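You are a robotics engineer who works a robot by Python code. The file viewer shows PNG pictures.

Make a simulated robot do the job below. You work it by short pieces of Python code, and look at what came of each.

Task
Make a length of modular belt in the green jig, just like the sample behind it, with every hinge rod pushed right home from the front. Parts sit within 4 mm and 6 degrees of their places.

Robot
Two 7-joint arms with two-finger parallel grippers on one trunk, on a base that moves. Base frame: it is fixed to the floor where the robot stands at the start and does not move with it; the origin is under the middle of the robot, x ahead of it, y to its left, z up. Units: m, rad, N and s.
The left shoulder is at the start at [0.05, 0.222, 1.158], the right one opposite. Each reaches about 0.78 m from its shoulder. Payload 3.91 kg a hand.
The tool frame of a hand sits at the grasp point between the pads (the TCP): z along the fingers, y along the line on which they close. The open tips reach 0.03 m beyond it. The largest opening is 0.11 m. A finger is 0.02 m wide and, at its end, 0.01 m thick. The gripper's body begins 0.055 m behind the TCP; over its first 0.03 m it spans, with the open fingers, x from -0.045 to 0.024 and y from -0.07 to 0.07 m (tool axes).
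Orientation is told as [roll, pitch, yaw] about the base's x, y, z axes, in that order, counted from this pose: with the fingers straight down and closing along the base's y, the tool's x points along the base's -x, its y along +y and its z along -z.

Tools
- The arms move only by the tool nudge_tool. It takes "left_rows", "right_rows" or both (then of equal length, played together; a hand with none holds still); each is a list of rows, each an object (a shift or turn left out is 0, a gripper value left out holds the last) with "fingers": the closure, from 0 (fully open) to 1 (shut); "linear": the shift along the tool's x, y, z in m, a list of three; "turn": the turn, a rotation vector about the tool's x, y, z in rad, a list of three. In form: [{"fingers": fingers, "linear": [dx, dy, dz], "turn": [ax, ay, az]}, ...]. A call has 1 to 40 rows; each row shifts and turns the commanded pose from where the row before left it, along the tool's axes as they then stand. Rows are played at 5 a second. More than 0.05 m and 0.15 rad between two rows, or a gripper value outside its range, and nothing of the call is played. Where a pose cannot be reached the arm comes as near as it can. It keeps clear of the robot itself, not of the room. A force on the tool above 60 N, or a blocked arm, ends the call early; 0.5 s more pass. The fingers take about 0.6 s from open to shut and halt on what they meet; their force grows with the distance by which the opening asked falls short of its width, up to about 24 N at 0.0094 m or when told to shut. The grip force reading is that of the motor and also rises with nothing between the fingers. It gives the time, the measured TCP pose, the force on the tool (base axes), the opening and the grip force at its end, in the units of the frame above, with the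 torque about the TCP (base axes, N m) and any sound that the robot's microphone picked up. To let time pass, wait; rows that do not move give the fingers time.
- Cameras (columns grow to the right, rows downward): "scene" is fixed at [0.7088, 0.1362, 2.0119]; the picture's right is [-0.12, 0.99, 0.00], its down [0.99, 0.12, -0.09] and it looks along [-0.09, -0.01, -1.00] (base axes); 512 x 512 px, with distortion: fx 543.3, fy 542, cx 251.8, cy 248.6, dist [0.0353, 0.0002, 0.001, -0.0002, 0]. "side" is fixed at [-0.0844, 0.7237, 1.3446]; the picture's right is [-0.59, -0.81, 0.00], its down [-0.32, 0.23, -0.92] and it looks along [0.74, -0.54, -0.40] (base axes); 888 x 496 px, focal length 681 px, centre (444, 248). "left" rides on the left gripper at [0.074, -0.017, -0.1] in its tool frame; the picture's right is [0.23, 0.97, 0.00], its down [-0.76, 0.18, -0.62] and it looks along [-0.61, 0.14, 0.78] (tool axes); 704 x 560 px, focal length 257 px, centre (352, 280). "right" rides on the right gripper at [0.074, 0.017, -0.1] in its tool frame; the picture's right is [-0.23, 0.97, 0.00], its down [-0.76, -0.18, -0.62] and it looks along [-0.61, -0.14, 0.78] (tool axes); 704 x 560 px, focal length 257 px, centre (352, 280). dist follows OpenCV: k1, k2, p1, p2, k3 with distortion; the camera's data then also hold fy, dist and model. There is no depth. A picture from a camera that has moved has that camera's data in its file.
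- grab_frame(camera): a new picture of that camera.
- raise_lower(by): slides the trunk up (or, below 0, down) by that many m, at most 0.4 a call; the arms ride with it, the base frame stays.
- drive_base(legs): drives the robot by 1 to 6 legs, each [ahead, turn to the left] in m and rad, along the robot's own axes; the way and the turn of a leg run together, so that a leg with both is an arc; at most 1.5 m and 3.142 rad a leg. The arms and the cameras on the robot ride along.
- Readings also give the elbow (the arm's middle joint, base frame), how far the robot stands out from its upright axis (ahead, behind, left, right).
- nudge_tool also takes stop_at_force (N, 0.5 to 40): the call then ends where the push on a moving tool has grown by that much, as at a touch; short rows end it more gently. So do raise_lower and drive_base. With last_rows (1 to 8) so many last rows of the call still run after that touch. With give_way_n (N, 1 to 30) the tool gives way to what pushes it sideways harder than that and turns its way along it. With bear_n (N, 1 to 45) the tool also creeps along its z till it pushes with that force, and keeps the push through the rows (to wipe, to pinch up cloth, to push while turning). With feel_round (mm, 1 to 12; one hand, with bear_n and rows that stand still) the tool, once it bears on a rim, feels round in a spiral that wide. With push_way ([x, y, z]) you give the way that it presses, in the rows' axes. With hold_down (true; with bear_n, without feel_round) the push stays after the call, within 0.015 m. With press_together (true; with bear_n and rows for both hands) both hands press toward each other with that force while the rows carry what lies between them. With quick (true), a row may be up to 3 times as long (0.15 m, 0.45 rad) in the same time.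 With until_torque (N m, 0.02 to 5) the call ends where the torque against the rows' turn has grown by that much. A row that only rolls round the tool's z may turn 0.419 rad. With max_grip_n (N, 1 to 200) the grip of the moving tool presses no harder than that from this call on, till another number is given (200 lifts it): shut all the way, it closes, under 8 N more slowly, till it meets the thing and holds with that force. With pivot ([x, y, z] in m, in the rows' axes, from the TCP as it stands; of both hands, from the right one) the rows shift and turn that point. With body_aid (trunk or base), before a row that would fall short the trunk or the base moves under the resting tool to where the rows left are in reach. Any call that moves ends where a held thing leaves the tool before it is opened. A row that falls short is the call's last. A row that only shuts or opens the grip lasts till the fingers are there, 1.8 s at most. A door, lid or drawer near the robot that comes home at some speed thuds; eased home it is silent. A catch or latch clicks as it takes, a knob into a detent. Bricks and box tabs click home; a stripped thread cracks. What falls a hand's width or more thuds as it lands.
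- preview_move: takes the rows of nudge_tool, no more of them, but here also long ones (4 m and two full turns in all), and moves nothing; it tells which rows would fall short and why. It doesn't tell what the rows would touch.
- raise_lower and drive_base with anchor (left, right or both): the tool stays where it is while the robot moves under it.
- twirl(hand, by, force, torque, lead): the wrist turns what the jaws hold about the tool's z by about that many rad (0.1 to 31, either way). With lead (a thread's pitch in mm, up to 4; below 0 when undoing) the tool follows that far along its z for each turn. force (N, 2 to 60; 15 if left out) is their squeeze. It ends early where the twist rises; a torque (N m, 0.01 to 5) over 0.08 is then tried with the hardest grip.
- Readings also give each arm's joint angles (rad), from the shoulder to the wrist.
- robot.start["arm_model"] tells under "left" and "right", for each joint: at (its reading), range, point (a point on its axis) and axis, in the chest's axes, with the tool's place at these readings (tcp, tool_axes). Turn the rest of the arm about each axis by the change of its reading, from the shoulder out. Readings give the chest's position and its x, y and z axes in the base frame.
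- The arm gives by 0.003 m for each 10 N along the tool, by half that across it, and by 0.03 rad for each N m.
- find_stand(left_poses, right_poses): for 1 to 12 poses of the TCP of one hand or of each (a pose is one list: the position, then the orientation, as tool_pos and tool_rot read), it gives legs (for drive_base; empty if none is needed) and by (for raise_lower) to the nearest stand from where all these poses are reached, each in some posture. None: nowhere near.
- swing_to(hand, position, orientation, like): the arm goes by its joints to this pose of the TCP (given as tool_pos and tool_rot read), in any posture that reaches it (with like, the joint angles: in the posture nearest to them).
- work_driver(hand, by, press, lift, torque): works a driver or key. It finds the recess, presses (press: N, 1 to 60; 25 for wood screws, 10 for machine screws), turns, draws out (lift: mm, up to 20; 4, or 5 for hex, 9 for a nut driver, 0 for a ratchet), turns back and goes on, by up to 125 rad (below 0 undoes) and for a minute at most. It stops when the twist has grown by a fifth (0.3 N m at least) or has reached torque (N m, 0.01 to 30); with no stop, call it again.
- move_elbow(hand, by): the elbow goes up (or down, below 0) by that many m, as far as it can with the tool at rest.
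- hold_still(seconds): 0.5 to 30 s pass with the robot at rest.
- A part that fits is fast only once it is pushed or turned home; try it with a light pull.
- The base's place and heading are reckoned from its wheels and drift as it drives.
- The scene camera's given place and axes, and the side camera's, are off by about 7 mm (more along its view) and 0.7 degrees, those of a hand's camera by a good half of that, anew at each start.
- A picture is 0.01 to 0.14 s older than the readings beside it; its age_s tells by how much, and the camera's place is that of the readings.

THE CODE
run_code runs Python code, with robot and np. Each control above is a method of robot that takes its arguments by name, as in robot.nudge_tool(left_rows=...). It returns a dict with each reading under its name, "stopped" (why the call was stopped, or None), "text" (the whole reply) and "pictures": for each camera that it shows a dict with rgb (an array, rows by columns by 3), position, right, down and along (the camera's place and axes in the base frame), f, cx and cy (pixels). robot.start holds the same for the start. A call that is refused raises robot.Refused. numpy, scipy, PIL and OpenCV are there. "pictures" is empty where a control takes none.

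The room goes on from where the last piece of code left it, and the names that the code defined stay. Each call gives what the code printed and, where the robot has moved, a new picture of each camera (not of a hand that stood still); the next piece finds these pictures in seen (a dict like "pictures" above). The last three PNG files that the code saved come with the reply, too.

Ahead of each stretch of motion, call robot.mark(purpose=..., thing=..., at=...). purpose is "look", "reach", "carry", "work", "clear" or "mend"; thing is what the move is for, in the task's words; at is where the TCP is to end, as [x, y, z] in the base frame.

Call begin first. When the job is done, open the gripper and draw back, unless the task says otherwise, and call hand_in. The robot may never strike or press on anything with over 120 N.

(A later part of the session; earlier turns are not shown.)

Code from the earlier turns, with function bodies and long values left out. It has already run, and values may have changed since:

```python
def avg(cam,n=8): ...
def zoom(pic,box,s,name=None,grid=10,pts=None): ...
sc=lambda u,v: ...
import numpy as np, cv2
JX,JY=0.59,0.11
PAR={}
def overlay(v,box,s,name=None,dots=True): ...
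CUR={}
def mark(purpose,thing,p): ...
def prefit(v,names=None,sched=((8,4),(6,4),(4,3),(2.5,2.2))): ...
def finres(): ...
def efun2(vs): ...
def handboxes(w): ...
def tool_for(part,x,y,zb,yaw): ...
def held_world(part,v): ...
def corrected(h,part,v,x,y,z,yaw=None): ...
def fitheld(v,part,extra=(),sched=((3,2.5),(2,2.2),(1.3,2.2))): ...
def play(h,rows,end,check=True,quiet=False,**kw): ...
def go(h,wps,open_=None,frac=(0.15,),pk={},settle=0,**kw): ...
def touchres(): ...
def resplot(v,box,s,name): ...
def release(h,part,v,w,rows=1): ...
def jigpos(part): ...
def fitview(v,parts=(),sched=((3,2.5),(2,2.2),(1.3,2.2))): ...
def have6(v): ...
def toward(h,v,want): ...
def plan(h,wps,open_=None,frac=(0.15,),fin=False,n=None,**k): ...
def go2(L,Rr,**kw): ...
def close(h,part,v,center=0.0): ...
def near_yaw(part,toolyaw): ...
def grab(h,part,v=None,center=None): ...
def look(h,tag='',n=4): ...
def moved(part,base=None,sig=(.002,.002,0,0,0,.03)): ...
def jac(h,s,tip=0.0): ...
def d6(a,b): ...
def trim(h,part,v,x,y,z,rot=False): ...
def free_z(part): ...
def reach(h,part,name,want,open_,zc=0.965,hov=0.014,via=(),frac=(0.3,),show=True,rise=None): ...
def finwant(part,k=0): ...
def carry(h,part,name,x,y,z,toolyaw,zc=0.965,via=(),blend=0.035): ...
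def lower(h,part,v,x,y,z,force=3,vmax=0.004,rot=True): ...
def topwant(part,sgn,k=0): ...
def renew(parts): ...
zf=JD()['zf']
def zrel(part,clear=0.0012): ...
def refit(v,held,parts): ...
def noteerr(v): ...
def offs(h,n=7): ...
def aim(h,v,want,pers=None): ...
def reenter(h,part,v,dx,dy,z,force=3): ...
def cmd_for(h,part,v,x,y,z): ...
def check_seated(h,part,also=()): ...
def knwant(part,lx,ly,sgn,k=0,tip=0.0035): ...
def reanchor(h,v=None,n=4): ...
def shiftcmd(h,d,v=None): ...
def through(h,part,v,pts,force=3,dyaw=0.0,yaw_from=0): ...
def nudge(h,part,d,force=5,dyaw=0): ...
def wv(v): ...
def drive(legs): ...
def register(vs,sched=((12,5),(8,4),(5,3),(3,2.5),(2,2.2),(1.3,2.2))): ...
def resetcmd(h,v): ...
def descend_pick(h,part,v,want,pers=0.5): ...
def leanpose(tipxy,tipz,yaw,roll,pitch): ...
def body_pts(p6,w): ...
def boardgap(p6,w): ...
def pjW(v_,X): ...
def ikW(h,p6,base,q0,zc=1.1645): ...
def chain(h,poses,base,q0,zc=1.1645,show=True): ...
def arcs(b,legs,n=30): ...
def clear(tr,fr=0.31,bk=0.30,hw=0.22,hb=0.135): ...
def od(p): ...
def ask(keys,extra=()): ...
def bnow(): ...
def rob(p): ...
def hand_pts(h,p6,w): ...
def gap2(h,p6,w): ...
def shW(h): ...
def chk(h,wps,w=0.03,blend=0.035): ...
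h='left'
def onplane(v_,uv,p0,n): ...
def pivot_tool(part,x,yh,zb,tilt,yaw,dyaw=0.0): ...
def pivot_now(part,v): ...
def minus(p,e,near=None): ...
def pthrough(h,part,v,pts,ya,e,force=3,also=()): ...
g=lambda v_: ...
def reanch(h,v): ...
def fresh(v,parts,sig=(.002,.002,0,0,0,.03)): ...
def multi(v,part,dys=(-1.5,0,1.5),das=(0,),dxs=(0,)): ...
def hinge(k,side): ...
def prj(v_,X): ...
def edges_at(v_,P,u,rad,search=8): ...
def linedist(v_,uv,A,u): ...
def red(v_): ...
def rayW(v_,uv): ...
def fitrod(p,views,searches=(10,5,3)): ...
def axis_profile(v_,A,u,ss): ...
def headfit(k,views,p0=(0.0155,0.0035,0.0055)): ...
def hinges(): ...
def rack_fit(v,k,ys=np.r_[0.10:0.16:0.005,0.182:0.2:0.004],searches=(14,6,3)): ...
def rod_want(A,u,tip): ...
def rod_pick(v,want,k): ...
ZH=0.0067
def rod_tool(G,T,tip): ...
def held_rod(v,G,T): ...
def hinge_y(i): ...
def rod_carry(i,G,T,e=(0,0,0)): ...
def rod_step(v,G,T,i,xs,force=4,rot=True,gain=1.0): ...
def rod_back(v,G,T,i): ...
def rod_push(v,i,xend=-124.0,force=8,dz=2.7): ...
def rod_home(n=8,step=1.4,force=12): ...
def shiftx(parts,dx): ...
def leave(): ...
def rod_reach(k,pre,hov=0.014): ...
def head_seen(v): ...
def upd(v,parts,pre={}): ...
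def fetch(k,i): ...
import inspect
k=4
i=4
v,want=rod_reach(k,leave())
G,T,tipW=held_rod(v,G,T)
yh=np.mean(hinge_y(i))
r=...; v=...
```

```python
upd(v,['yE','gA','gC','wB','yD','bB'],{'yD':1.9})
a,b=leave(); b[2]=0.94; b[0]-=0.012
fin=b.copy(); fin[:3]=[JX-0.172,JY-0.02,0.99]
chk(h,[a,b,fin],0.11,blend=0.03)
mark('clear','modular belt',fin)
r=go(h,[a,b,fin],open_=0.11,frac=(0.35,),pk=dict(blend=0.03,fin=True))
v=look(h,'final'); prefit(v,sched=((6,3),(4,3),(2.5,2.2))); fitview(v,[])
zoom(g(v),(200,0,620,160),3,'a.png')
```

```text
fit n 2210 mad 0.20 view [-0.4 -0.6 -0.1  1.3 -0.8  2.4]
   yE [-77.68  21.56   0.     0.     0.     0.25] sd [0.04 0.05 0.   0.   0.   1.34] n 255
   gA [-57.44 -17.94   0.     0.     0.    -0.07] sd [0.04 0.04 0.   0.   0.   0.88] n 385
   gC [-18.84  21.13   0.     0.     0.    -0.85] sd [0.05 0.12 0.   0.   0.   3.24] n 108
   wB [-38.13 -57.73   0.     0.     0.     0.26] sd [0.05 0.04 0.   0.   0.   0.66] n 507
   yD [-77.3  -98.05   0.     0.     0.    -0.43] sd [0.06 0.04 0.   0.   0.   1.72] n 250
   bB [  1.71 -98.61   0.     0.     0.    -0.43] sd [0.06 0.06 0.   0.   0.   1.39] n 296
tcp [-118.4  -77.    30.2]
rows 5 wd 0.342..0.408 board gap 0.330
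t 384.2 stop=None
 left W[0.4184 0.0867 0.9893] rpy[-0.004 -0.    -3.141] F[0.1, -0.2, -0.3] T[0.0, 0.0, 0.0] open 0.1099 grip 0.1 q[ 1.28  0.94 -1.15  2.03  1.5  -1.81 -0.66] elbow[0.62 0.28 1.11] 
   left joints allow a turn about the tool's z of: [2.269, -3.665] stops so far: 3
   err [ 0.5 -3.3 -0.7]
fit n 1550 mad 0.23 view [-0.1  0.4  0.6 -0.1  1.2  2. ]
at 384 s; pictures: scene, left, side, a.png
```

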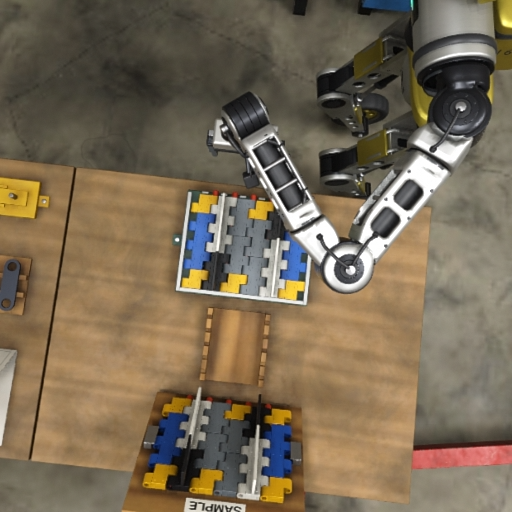

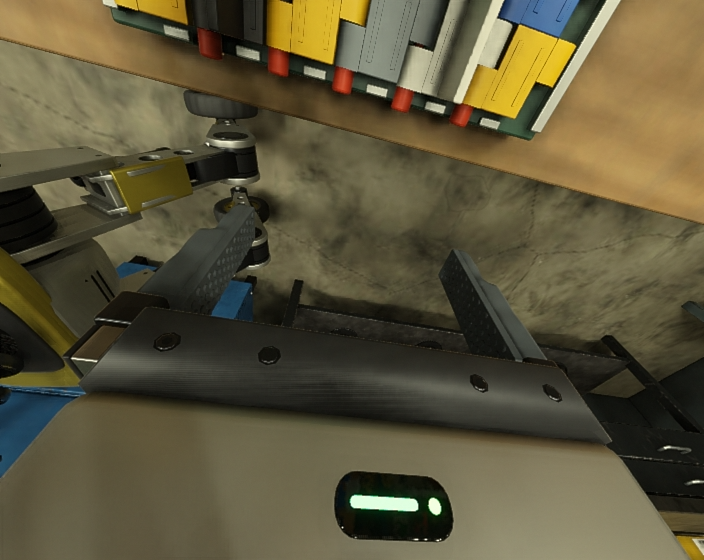

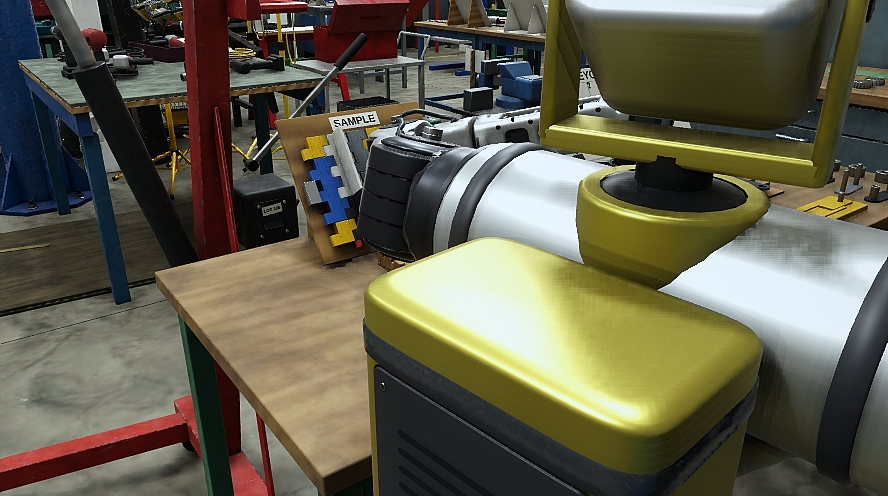

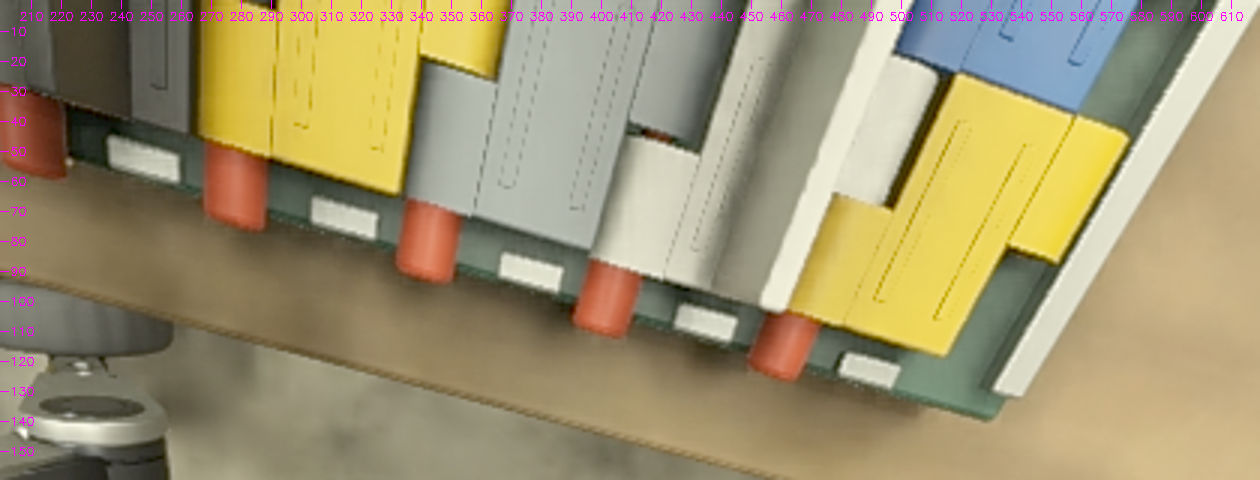

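```python
upd(v,['yA','kL','yE','gA','wB','yD'])
print({k_:np.round(np.array(PAR[k_])*1000,2) for k_ in PAR if not k_.startswith('view') and not any(k_.startswith(p) for p in CUR)})
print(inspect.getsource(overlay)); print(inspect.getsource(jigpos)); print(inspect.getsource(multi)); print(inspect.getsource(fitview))
zoom(g(v),(90,0,360,110),5,'b.png')
zoom(g(v),(360,0,630,150),5,'a.png')
sc=avg('scene',8); zoom(sc,(130,175,330,512),4,'c.png',grid=1000)
```

```text
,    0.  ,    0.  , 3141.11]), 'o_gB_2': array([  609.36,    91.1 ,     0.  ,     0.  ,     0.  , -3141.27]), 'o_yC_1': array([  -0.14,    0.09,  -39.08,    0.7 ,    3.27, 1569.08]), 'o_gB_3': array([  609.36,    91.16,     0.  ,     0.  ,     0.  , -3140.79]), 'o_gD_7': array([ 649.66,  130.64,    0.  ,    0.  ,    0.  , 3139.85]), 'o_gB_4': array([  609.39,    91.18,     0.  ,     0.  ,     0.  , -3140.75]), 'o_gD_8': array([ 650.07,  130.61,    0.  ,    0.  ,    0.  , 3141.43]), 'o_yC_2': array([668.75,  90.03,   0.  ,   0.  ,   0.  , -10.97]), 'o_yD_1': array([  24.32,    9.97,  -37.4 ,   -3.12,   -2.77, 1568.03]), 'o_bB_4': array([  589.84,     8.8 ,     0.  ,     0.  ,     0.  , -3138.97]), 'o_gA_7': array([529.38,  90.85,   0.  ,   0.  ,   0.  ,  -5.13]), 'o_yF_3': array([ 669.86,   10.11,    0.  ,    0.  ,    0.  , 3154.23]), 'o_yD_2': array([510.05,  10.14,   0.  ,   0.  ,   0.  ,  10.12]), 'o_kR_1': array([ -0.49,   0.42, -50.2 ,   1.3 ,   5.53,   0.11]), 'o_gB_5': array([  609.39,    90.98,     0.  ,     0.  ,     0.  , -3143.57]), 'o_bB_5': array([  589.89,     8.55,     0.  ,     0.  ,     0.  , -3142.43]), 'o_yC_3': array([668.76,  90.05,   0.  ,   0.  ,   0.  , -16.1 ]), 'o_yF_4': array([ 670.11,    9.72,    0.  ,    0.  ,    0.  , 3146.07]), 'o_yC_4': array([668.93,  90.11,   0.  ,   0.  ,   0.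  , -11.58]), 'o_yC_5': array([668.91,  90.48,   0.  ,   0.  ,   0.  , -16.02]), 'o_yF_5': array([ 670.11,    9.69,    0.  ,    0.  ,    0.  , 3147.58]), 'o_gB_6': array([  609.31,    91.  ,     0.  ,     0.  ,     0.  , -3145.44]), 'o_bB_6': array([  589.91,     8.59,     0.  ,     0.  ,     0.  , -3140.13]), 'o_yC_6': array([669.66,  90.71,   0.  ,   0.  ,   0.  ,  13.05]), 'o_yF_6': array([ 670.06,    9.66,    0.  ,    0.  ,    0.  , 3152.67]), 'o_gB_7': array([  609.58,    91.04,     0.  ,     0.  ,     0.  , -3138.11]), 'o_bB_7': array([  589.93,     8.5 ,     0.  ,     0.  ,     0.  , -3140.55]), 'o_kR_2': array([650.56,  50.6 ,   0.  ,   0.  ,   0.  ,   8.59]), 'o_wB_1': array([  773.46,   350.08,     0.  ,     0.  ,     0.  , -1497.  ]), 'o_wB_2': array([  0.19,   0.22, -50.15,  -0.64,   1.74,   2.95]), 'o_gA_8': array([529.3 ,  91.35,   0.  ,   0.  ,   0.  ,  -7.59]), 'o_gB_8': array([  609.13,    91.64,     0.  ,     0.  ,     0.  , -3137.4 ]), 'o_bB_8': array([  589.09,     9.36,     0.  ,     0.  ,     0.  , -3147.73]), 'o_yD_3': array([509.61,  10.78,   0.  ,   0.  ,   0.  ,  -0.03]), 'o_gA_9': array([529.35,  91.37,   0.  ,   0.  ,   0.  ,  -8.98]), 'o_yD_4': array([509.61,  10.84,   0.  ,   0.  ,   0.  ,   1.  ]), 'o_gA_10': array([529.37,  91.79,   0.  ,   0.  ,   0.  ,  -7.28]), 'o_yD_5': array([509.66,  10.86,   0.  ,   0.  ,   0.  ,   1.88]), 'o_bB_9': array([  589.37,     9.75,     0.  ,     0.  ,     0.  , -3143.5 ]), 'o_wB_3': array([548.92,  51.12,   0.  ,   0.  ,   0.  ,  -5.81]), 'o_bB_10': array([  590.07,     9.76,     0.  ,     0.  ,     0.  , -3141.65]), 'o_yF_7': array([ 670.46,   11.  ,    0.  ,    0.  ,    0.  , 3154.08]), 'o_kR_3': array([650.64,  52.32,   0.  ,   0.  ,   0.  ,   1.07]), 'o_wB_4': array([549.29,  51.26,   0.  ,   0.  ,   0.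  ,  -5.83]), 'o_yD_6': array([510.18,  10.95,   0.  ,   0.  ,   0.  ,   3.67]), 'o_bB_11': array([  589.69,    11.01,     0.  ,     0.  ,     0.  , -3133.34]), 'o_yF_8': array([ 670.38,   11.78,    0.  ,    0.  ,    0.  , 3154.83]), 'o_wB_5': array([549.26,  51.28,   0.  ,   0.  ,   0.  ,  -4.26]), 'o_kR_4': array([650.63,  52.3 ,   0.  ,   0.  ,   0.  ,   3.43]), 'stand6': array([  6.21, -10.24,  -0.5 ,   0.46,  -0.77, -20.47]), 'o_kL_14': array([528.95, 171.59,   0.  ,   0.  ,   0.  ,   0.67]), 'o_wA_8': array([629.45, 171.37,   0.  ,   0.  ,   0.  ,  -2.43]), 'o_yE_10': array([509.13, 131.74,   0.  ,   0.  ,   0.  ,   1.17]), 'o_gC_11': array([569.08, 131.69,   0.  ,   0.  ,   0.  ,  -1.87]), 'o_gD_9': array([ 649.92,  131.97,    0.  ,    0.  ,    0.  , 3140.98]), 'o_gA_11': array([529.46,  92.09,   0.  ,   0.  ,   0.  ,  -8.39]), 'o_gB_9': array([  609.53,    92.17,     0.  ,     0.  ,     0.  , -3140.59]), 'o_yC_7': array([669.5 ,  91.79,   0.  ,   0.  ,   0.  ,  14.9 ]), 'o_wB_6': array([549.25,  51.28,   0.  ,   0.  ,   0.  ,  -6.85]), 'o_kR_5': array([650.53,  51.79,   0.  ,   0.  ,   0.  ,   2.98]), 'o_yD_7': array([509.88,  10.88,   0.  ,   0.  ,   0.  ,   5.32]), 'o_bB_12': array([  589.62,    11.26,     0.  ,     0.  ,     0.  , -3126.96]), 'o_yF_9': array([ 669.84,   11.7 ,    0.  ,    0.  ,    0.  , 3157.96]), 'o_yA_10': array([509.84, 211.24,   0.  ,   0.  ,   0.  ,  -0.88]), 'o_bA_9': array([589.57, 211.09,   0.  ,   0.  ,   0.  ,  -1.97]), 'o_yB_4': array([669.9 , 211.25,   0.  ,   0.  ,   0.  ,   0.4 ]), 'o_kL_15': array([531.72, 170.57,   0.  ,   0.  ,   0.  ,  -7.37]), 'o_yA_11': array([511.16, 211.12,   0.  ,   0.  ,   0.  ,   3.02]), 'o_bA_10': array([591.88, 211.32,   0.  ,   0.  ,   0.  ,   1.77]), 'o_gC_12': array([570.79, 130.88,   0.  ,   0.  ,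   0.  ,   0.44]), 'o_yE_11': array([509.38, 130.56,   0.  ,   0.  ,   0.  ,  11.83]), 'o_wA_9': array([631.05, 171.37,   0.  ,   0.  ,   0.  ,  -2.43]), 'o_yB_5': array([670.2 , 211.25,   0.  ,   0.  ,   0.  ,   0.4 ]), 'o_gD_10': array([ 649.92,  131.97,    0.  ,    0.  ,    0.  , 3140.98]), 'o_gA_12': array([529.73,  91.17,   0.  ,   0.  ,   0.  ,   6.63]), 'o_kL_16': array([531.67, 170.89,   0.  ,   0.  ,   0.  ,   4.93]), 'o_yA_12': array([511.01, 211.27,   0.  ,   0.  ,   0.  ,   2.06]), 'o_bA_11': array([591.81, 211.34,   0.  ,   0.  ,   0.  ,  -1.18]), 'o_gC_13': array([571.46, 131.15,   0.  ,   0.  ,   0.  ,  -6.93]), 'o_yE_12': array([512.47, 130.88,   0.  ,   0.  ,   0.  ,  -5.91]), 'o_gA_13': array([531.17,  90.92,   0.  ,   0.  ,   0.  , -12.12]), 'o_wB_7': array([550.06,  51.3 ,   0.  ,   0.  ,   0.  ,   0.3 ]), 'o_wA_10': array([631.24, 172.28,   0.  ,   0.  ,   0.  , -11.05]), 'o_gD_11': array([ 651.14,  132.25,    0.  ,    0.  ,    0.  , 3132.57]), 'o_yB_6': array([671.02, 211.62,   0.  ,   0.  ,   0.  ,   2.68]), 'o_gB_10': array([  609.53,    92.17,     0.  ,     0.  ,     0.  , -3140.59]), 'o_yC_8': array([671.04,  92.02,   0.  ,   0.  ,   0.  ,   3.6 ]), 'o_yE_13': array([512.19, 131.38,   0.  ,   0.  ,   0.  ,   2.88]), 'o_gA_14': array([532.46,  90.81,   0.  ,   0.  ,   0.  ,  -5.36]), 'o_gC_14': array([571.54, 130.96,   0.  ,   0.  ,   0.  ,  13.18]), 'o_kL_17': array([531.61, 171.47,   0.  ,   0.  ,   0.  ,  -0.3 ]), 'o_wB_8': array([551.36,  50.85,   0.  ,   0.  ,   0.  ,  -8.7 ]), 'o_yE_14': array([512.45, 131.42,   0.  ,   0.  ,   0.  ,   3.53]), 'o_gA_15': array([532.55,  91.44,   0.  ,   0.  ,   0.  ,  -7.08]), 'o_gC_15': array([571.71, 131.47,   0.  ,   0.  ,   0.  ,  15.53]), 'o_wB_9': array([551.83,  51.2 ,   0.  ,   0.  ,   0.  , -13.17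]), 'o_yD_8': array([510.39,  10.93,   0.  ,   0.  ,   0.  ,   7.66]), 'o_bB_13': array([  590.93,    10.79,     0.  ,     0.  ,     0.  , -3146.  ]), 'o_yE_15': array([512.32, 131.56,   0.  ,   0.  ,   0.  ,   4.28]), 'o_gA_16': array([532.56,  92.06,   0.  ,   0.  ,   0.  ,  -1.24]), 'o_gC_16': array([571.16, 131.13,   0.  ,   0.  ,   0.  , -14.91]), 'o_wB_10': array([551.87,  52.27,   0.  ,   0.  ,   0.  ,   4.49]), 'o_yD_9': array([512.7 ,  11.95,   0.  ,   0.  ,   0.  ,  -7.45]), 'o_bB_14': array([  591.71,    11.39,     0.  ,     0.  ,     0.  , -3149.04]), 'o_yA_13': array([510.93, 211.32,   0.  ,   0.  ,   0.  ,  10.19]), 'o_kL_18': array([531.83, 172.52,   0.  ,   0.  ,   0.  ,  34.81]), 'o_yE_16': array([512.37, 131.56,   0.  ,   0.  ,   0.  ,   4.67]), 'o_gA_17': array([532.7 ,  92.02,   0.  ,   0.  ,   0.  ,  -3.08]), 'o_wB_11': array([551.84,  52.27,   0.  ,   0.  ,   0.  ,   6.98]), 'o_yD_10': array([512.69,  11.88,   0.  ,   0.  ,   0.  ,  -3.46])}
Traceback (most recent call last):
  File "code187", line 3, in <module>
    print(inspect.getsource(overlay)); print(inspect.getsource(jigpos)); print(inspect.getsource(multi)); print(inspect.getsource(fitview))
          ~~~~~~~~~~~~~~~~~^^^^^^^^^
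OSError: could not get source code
at 384 s; pictures: none, as the robot has not moved
```

```python
NOM={'yA':(-80,100),'bA':(0,100),'yB':(80,100),'kL':(-60,60),'wA':(40,60),'yE':(-80,20),'gC':(-20,20),'gD':(60,20),'gA':(-60,-20),'gB':(20,-20),'yC':(80,-20),'wB':(-40,-60),'kR':(60,-60),'yD':(-80,-100),'bB':(0,-100),'yF':(80,-100)}
for p,n_ in NOM.items():
    q=np.array(PAR[CUR[p]]); d=(q[:2]-[JX,JY])*1000-n_; print(p,d.round(1),'%.1f'%np.linalg.norm(d),'%.1f deg'%np.degrees((q[5]+np.pi/2)%np.pi-np.pi/2))
print({k_:np.round(np.array(PAR[k_])*1000,2).tolist() for k_ in PAR if not k_.startswith(('view','o_','stand'))})
zoom(g(v),(90,0,360,110),5,'b.png')
zoom(g(v),(360,0,630,150),5,'a.png')
sc=avg('scene',8); print(type(sc)); zoom(sc,(130,175,330,512),4,'c.png',grid=1000)
```

```text
yA [0.9 1.3] 1.6 0.6 deg
bA [1.8 1.3] 2.3 -0.1 deg
yB [1.  1.6] 1.9 0.2 deg
kL [1.8 2.5] 3.1 2.0 deg
wA [1.2 2.3] 2.6 -0.6 deg
yE [2.4 1.6] 2.8 0.3 deg
gC [1.2 1.1] 1.6 -0.9 deg
gD [1.1 2.3] 2.5 -0.5 deg
gA [2.7 2. ] 3.4 -0.2 deg
gB [-0.5  2.2] 2.2 0.1 deg
yC [1. 2.] 2.3 0.2 deg
wB [1.8 2.3] 2.9 0.4 deg
kR [0.5 1.8] 1.9 0.2 deg
yD [2.7 1.9] 3.3 -0.2 deg
bB [1.7 1.4] 2.2 -0.4 deg
yF [-0.2  1.7] 1.7 0.9 deg
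{'cam_scene': [2.62, -9.47, 0.37, 10.07, 7.2, 9.61], 'cam_side': [20.31, 5.63, -4.06, 5.26, 11.67, 1.95], 'cam_left': [0.05, -1.17, 3.36, -3.89, -4.28, 0.74], 'cam_right': [-2.39, 1.01, 1.1, 1.79, 2.17, 3.88], 'jig': [878.88, 848.82, 40.09, 128.43, 100.68, 7.46, 6.14, 11.26, 3.96, 4.6, 6.62, 137.67, 105.65, 110.26, 148.0, 8.0, 0.81], 'mod': [40.08, 13.34, 12.29, 0.79, 1.18, 4.54, 34.89, 20.27], 'rod': [200.0, 3.0, 6.0, 12.0, 10.0], 'fin': [0.69, 9.79, 30.26]}
<class 'dict'>
at 384 s; pictures: b.png, a.png, c.png
```

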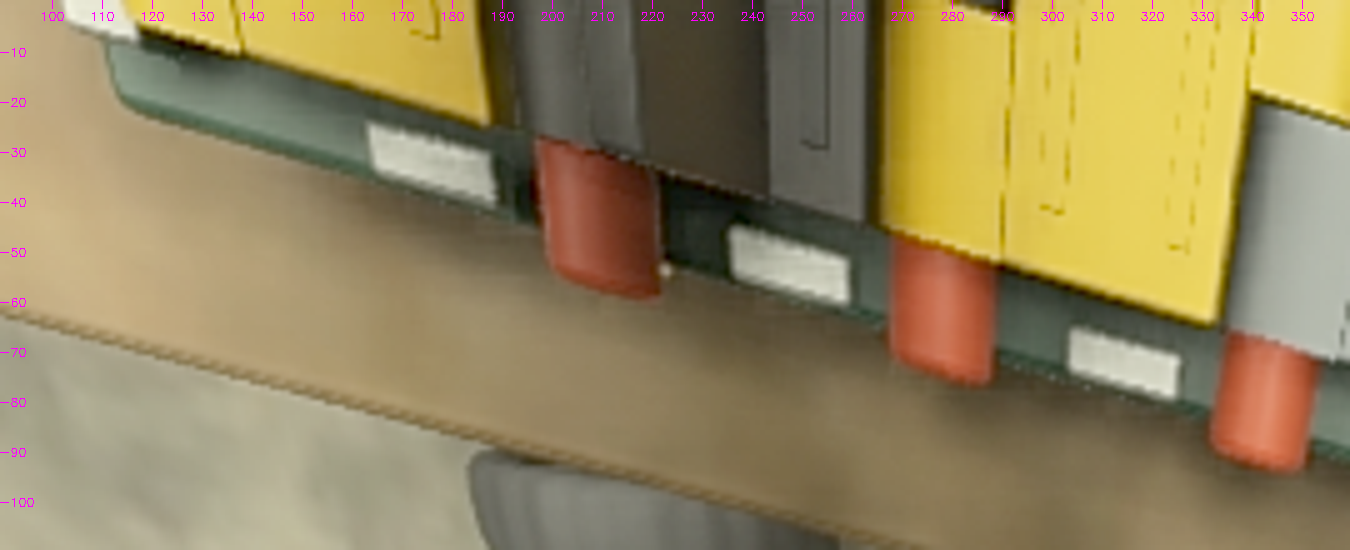

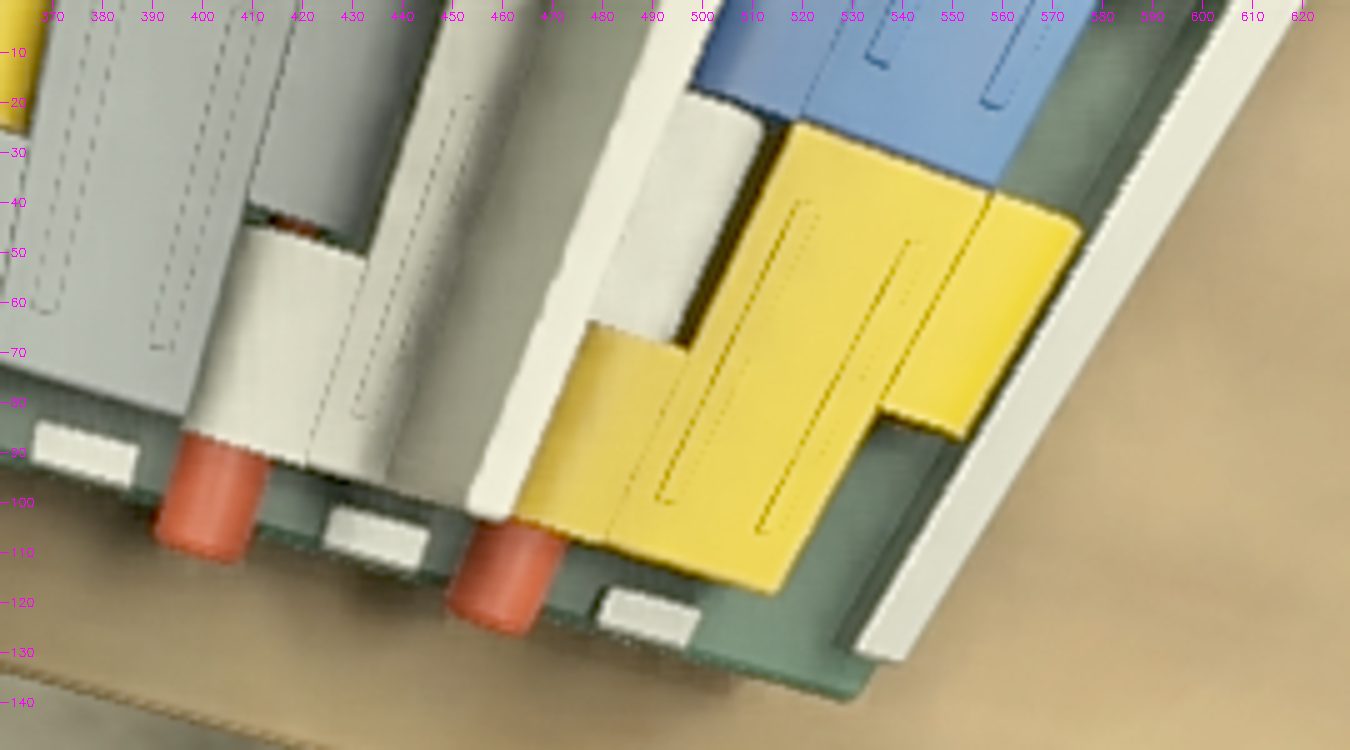

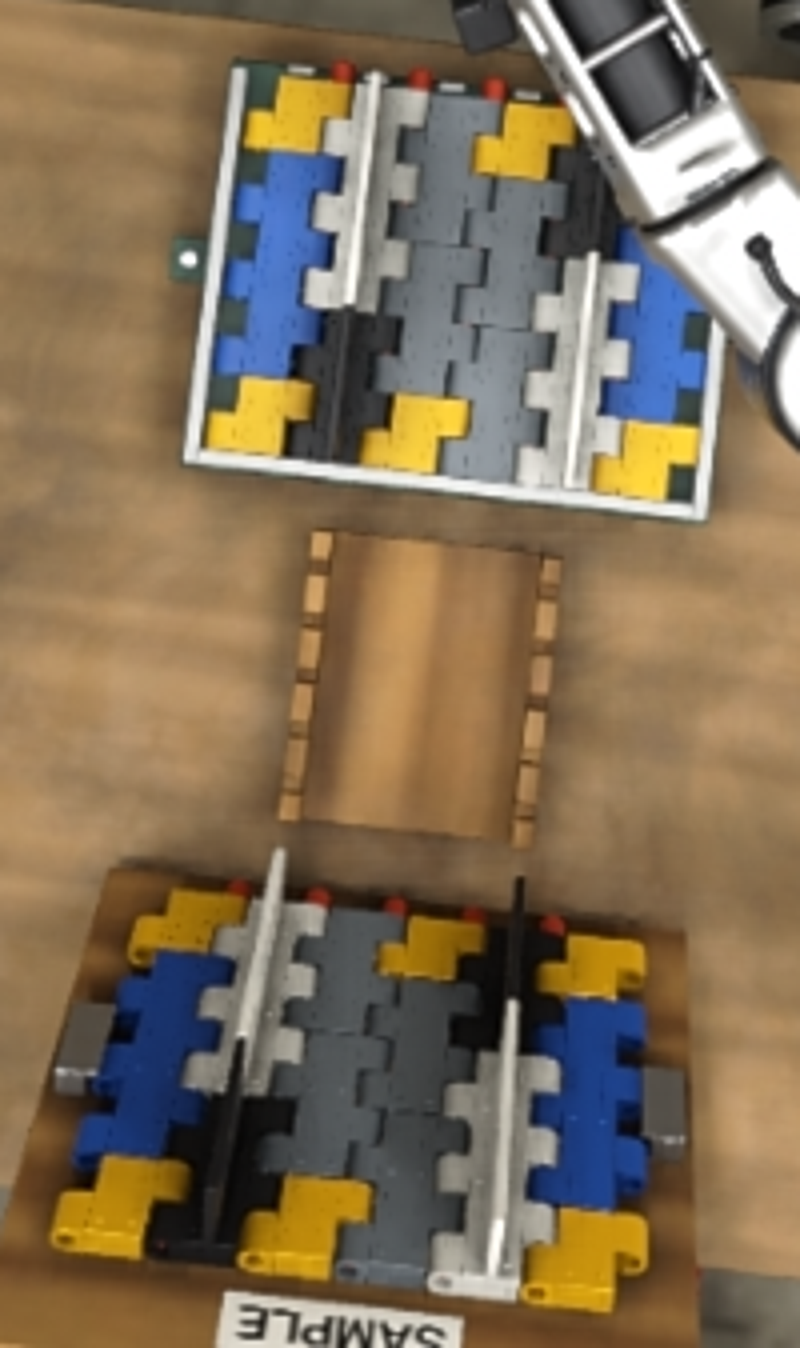

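Request:
hand_in()

```text
Handed in.
```

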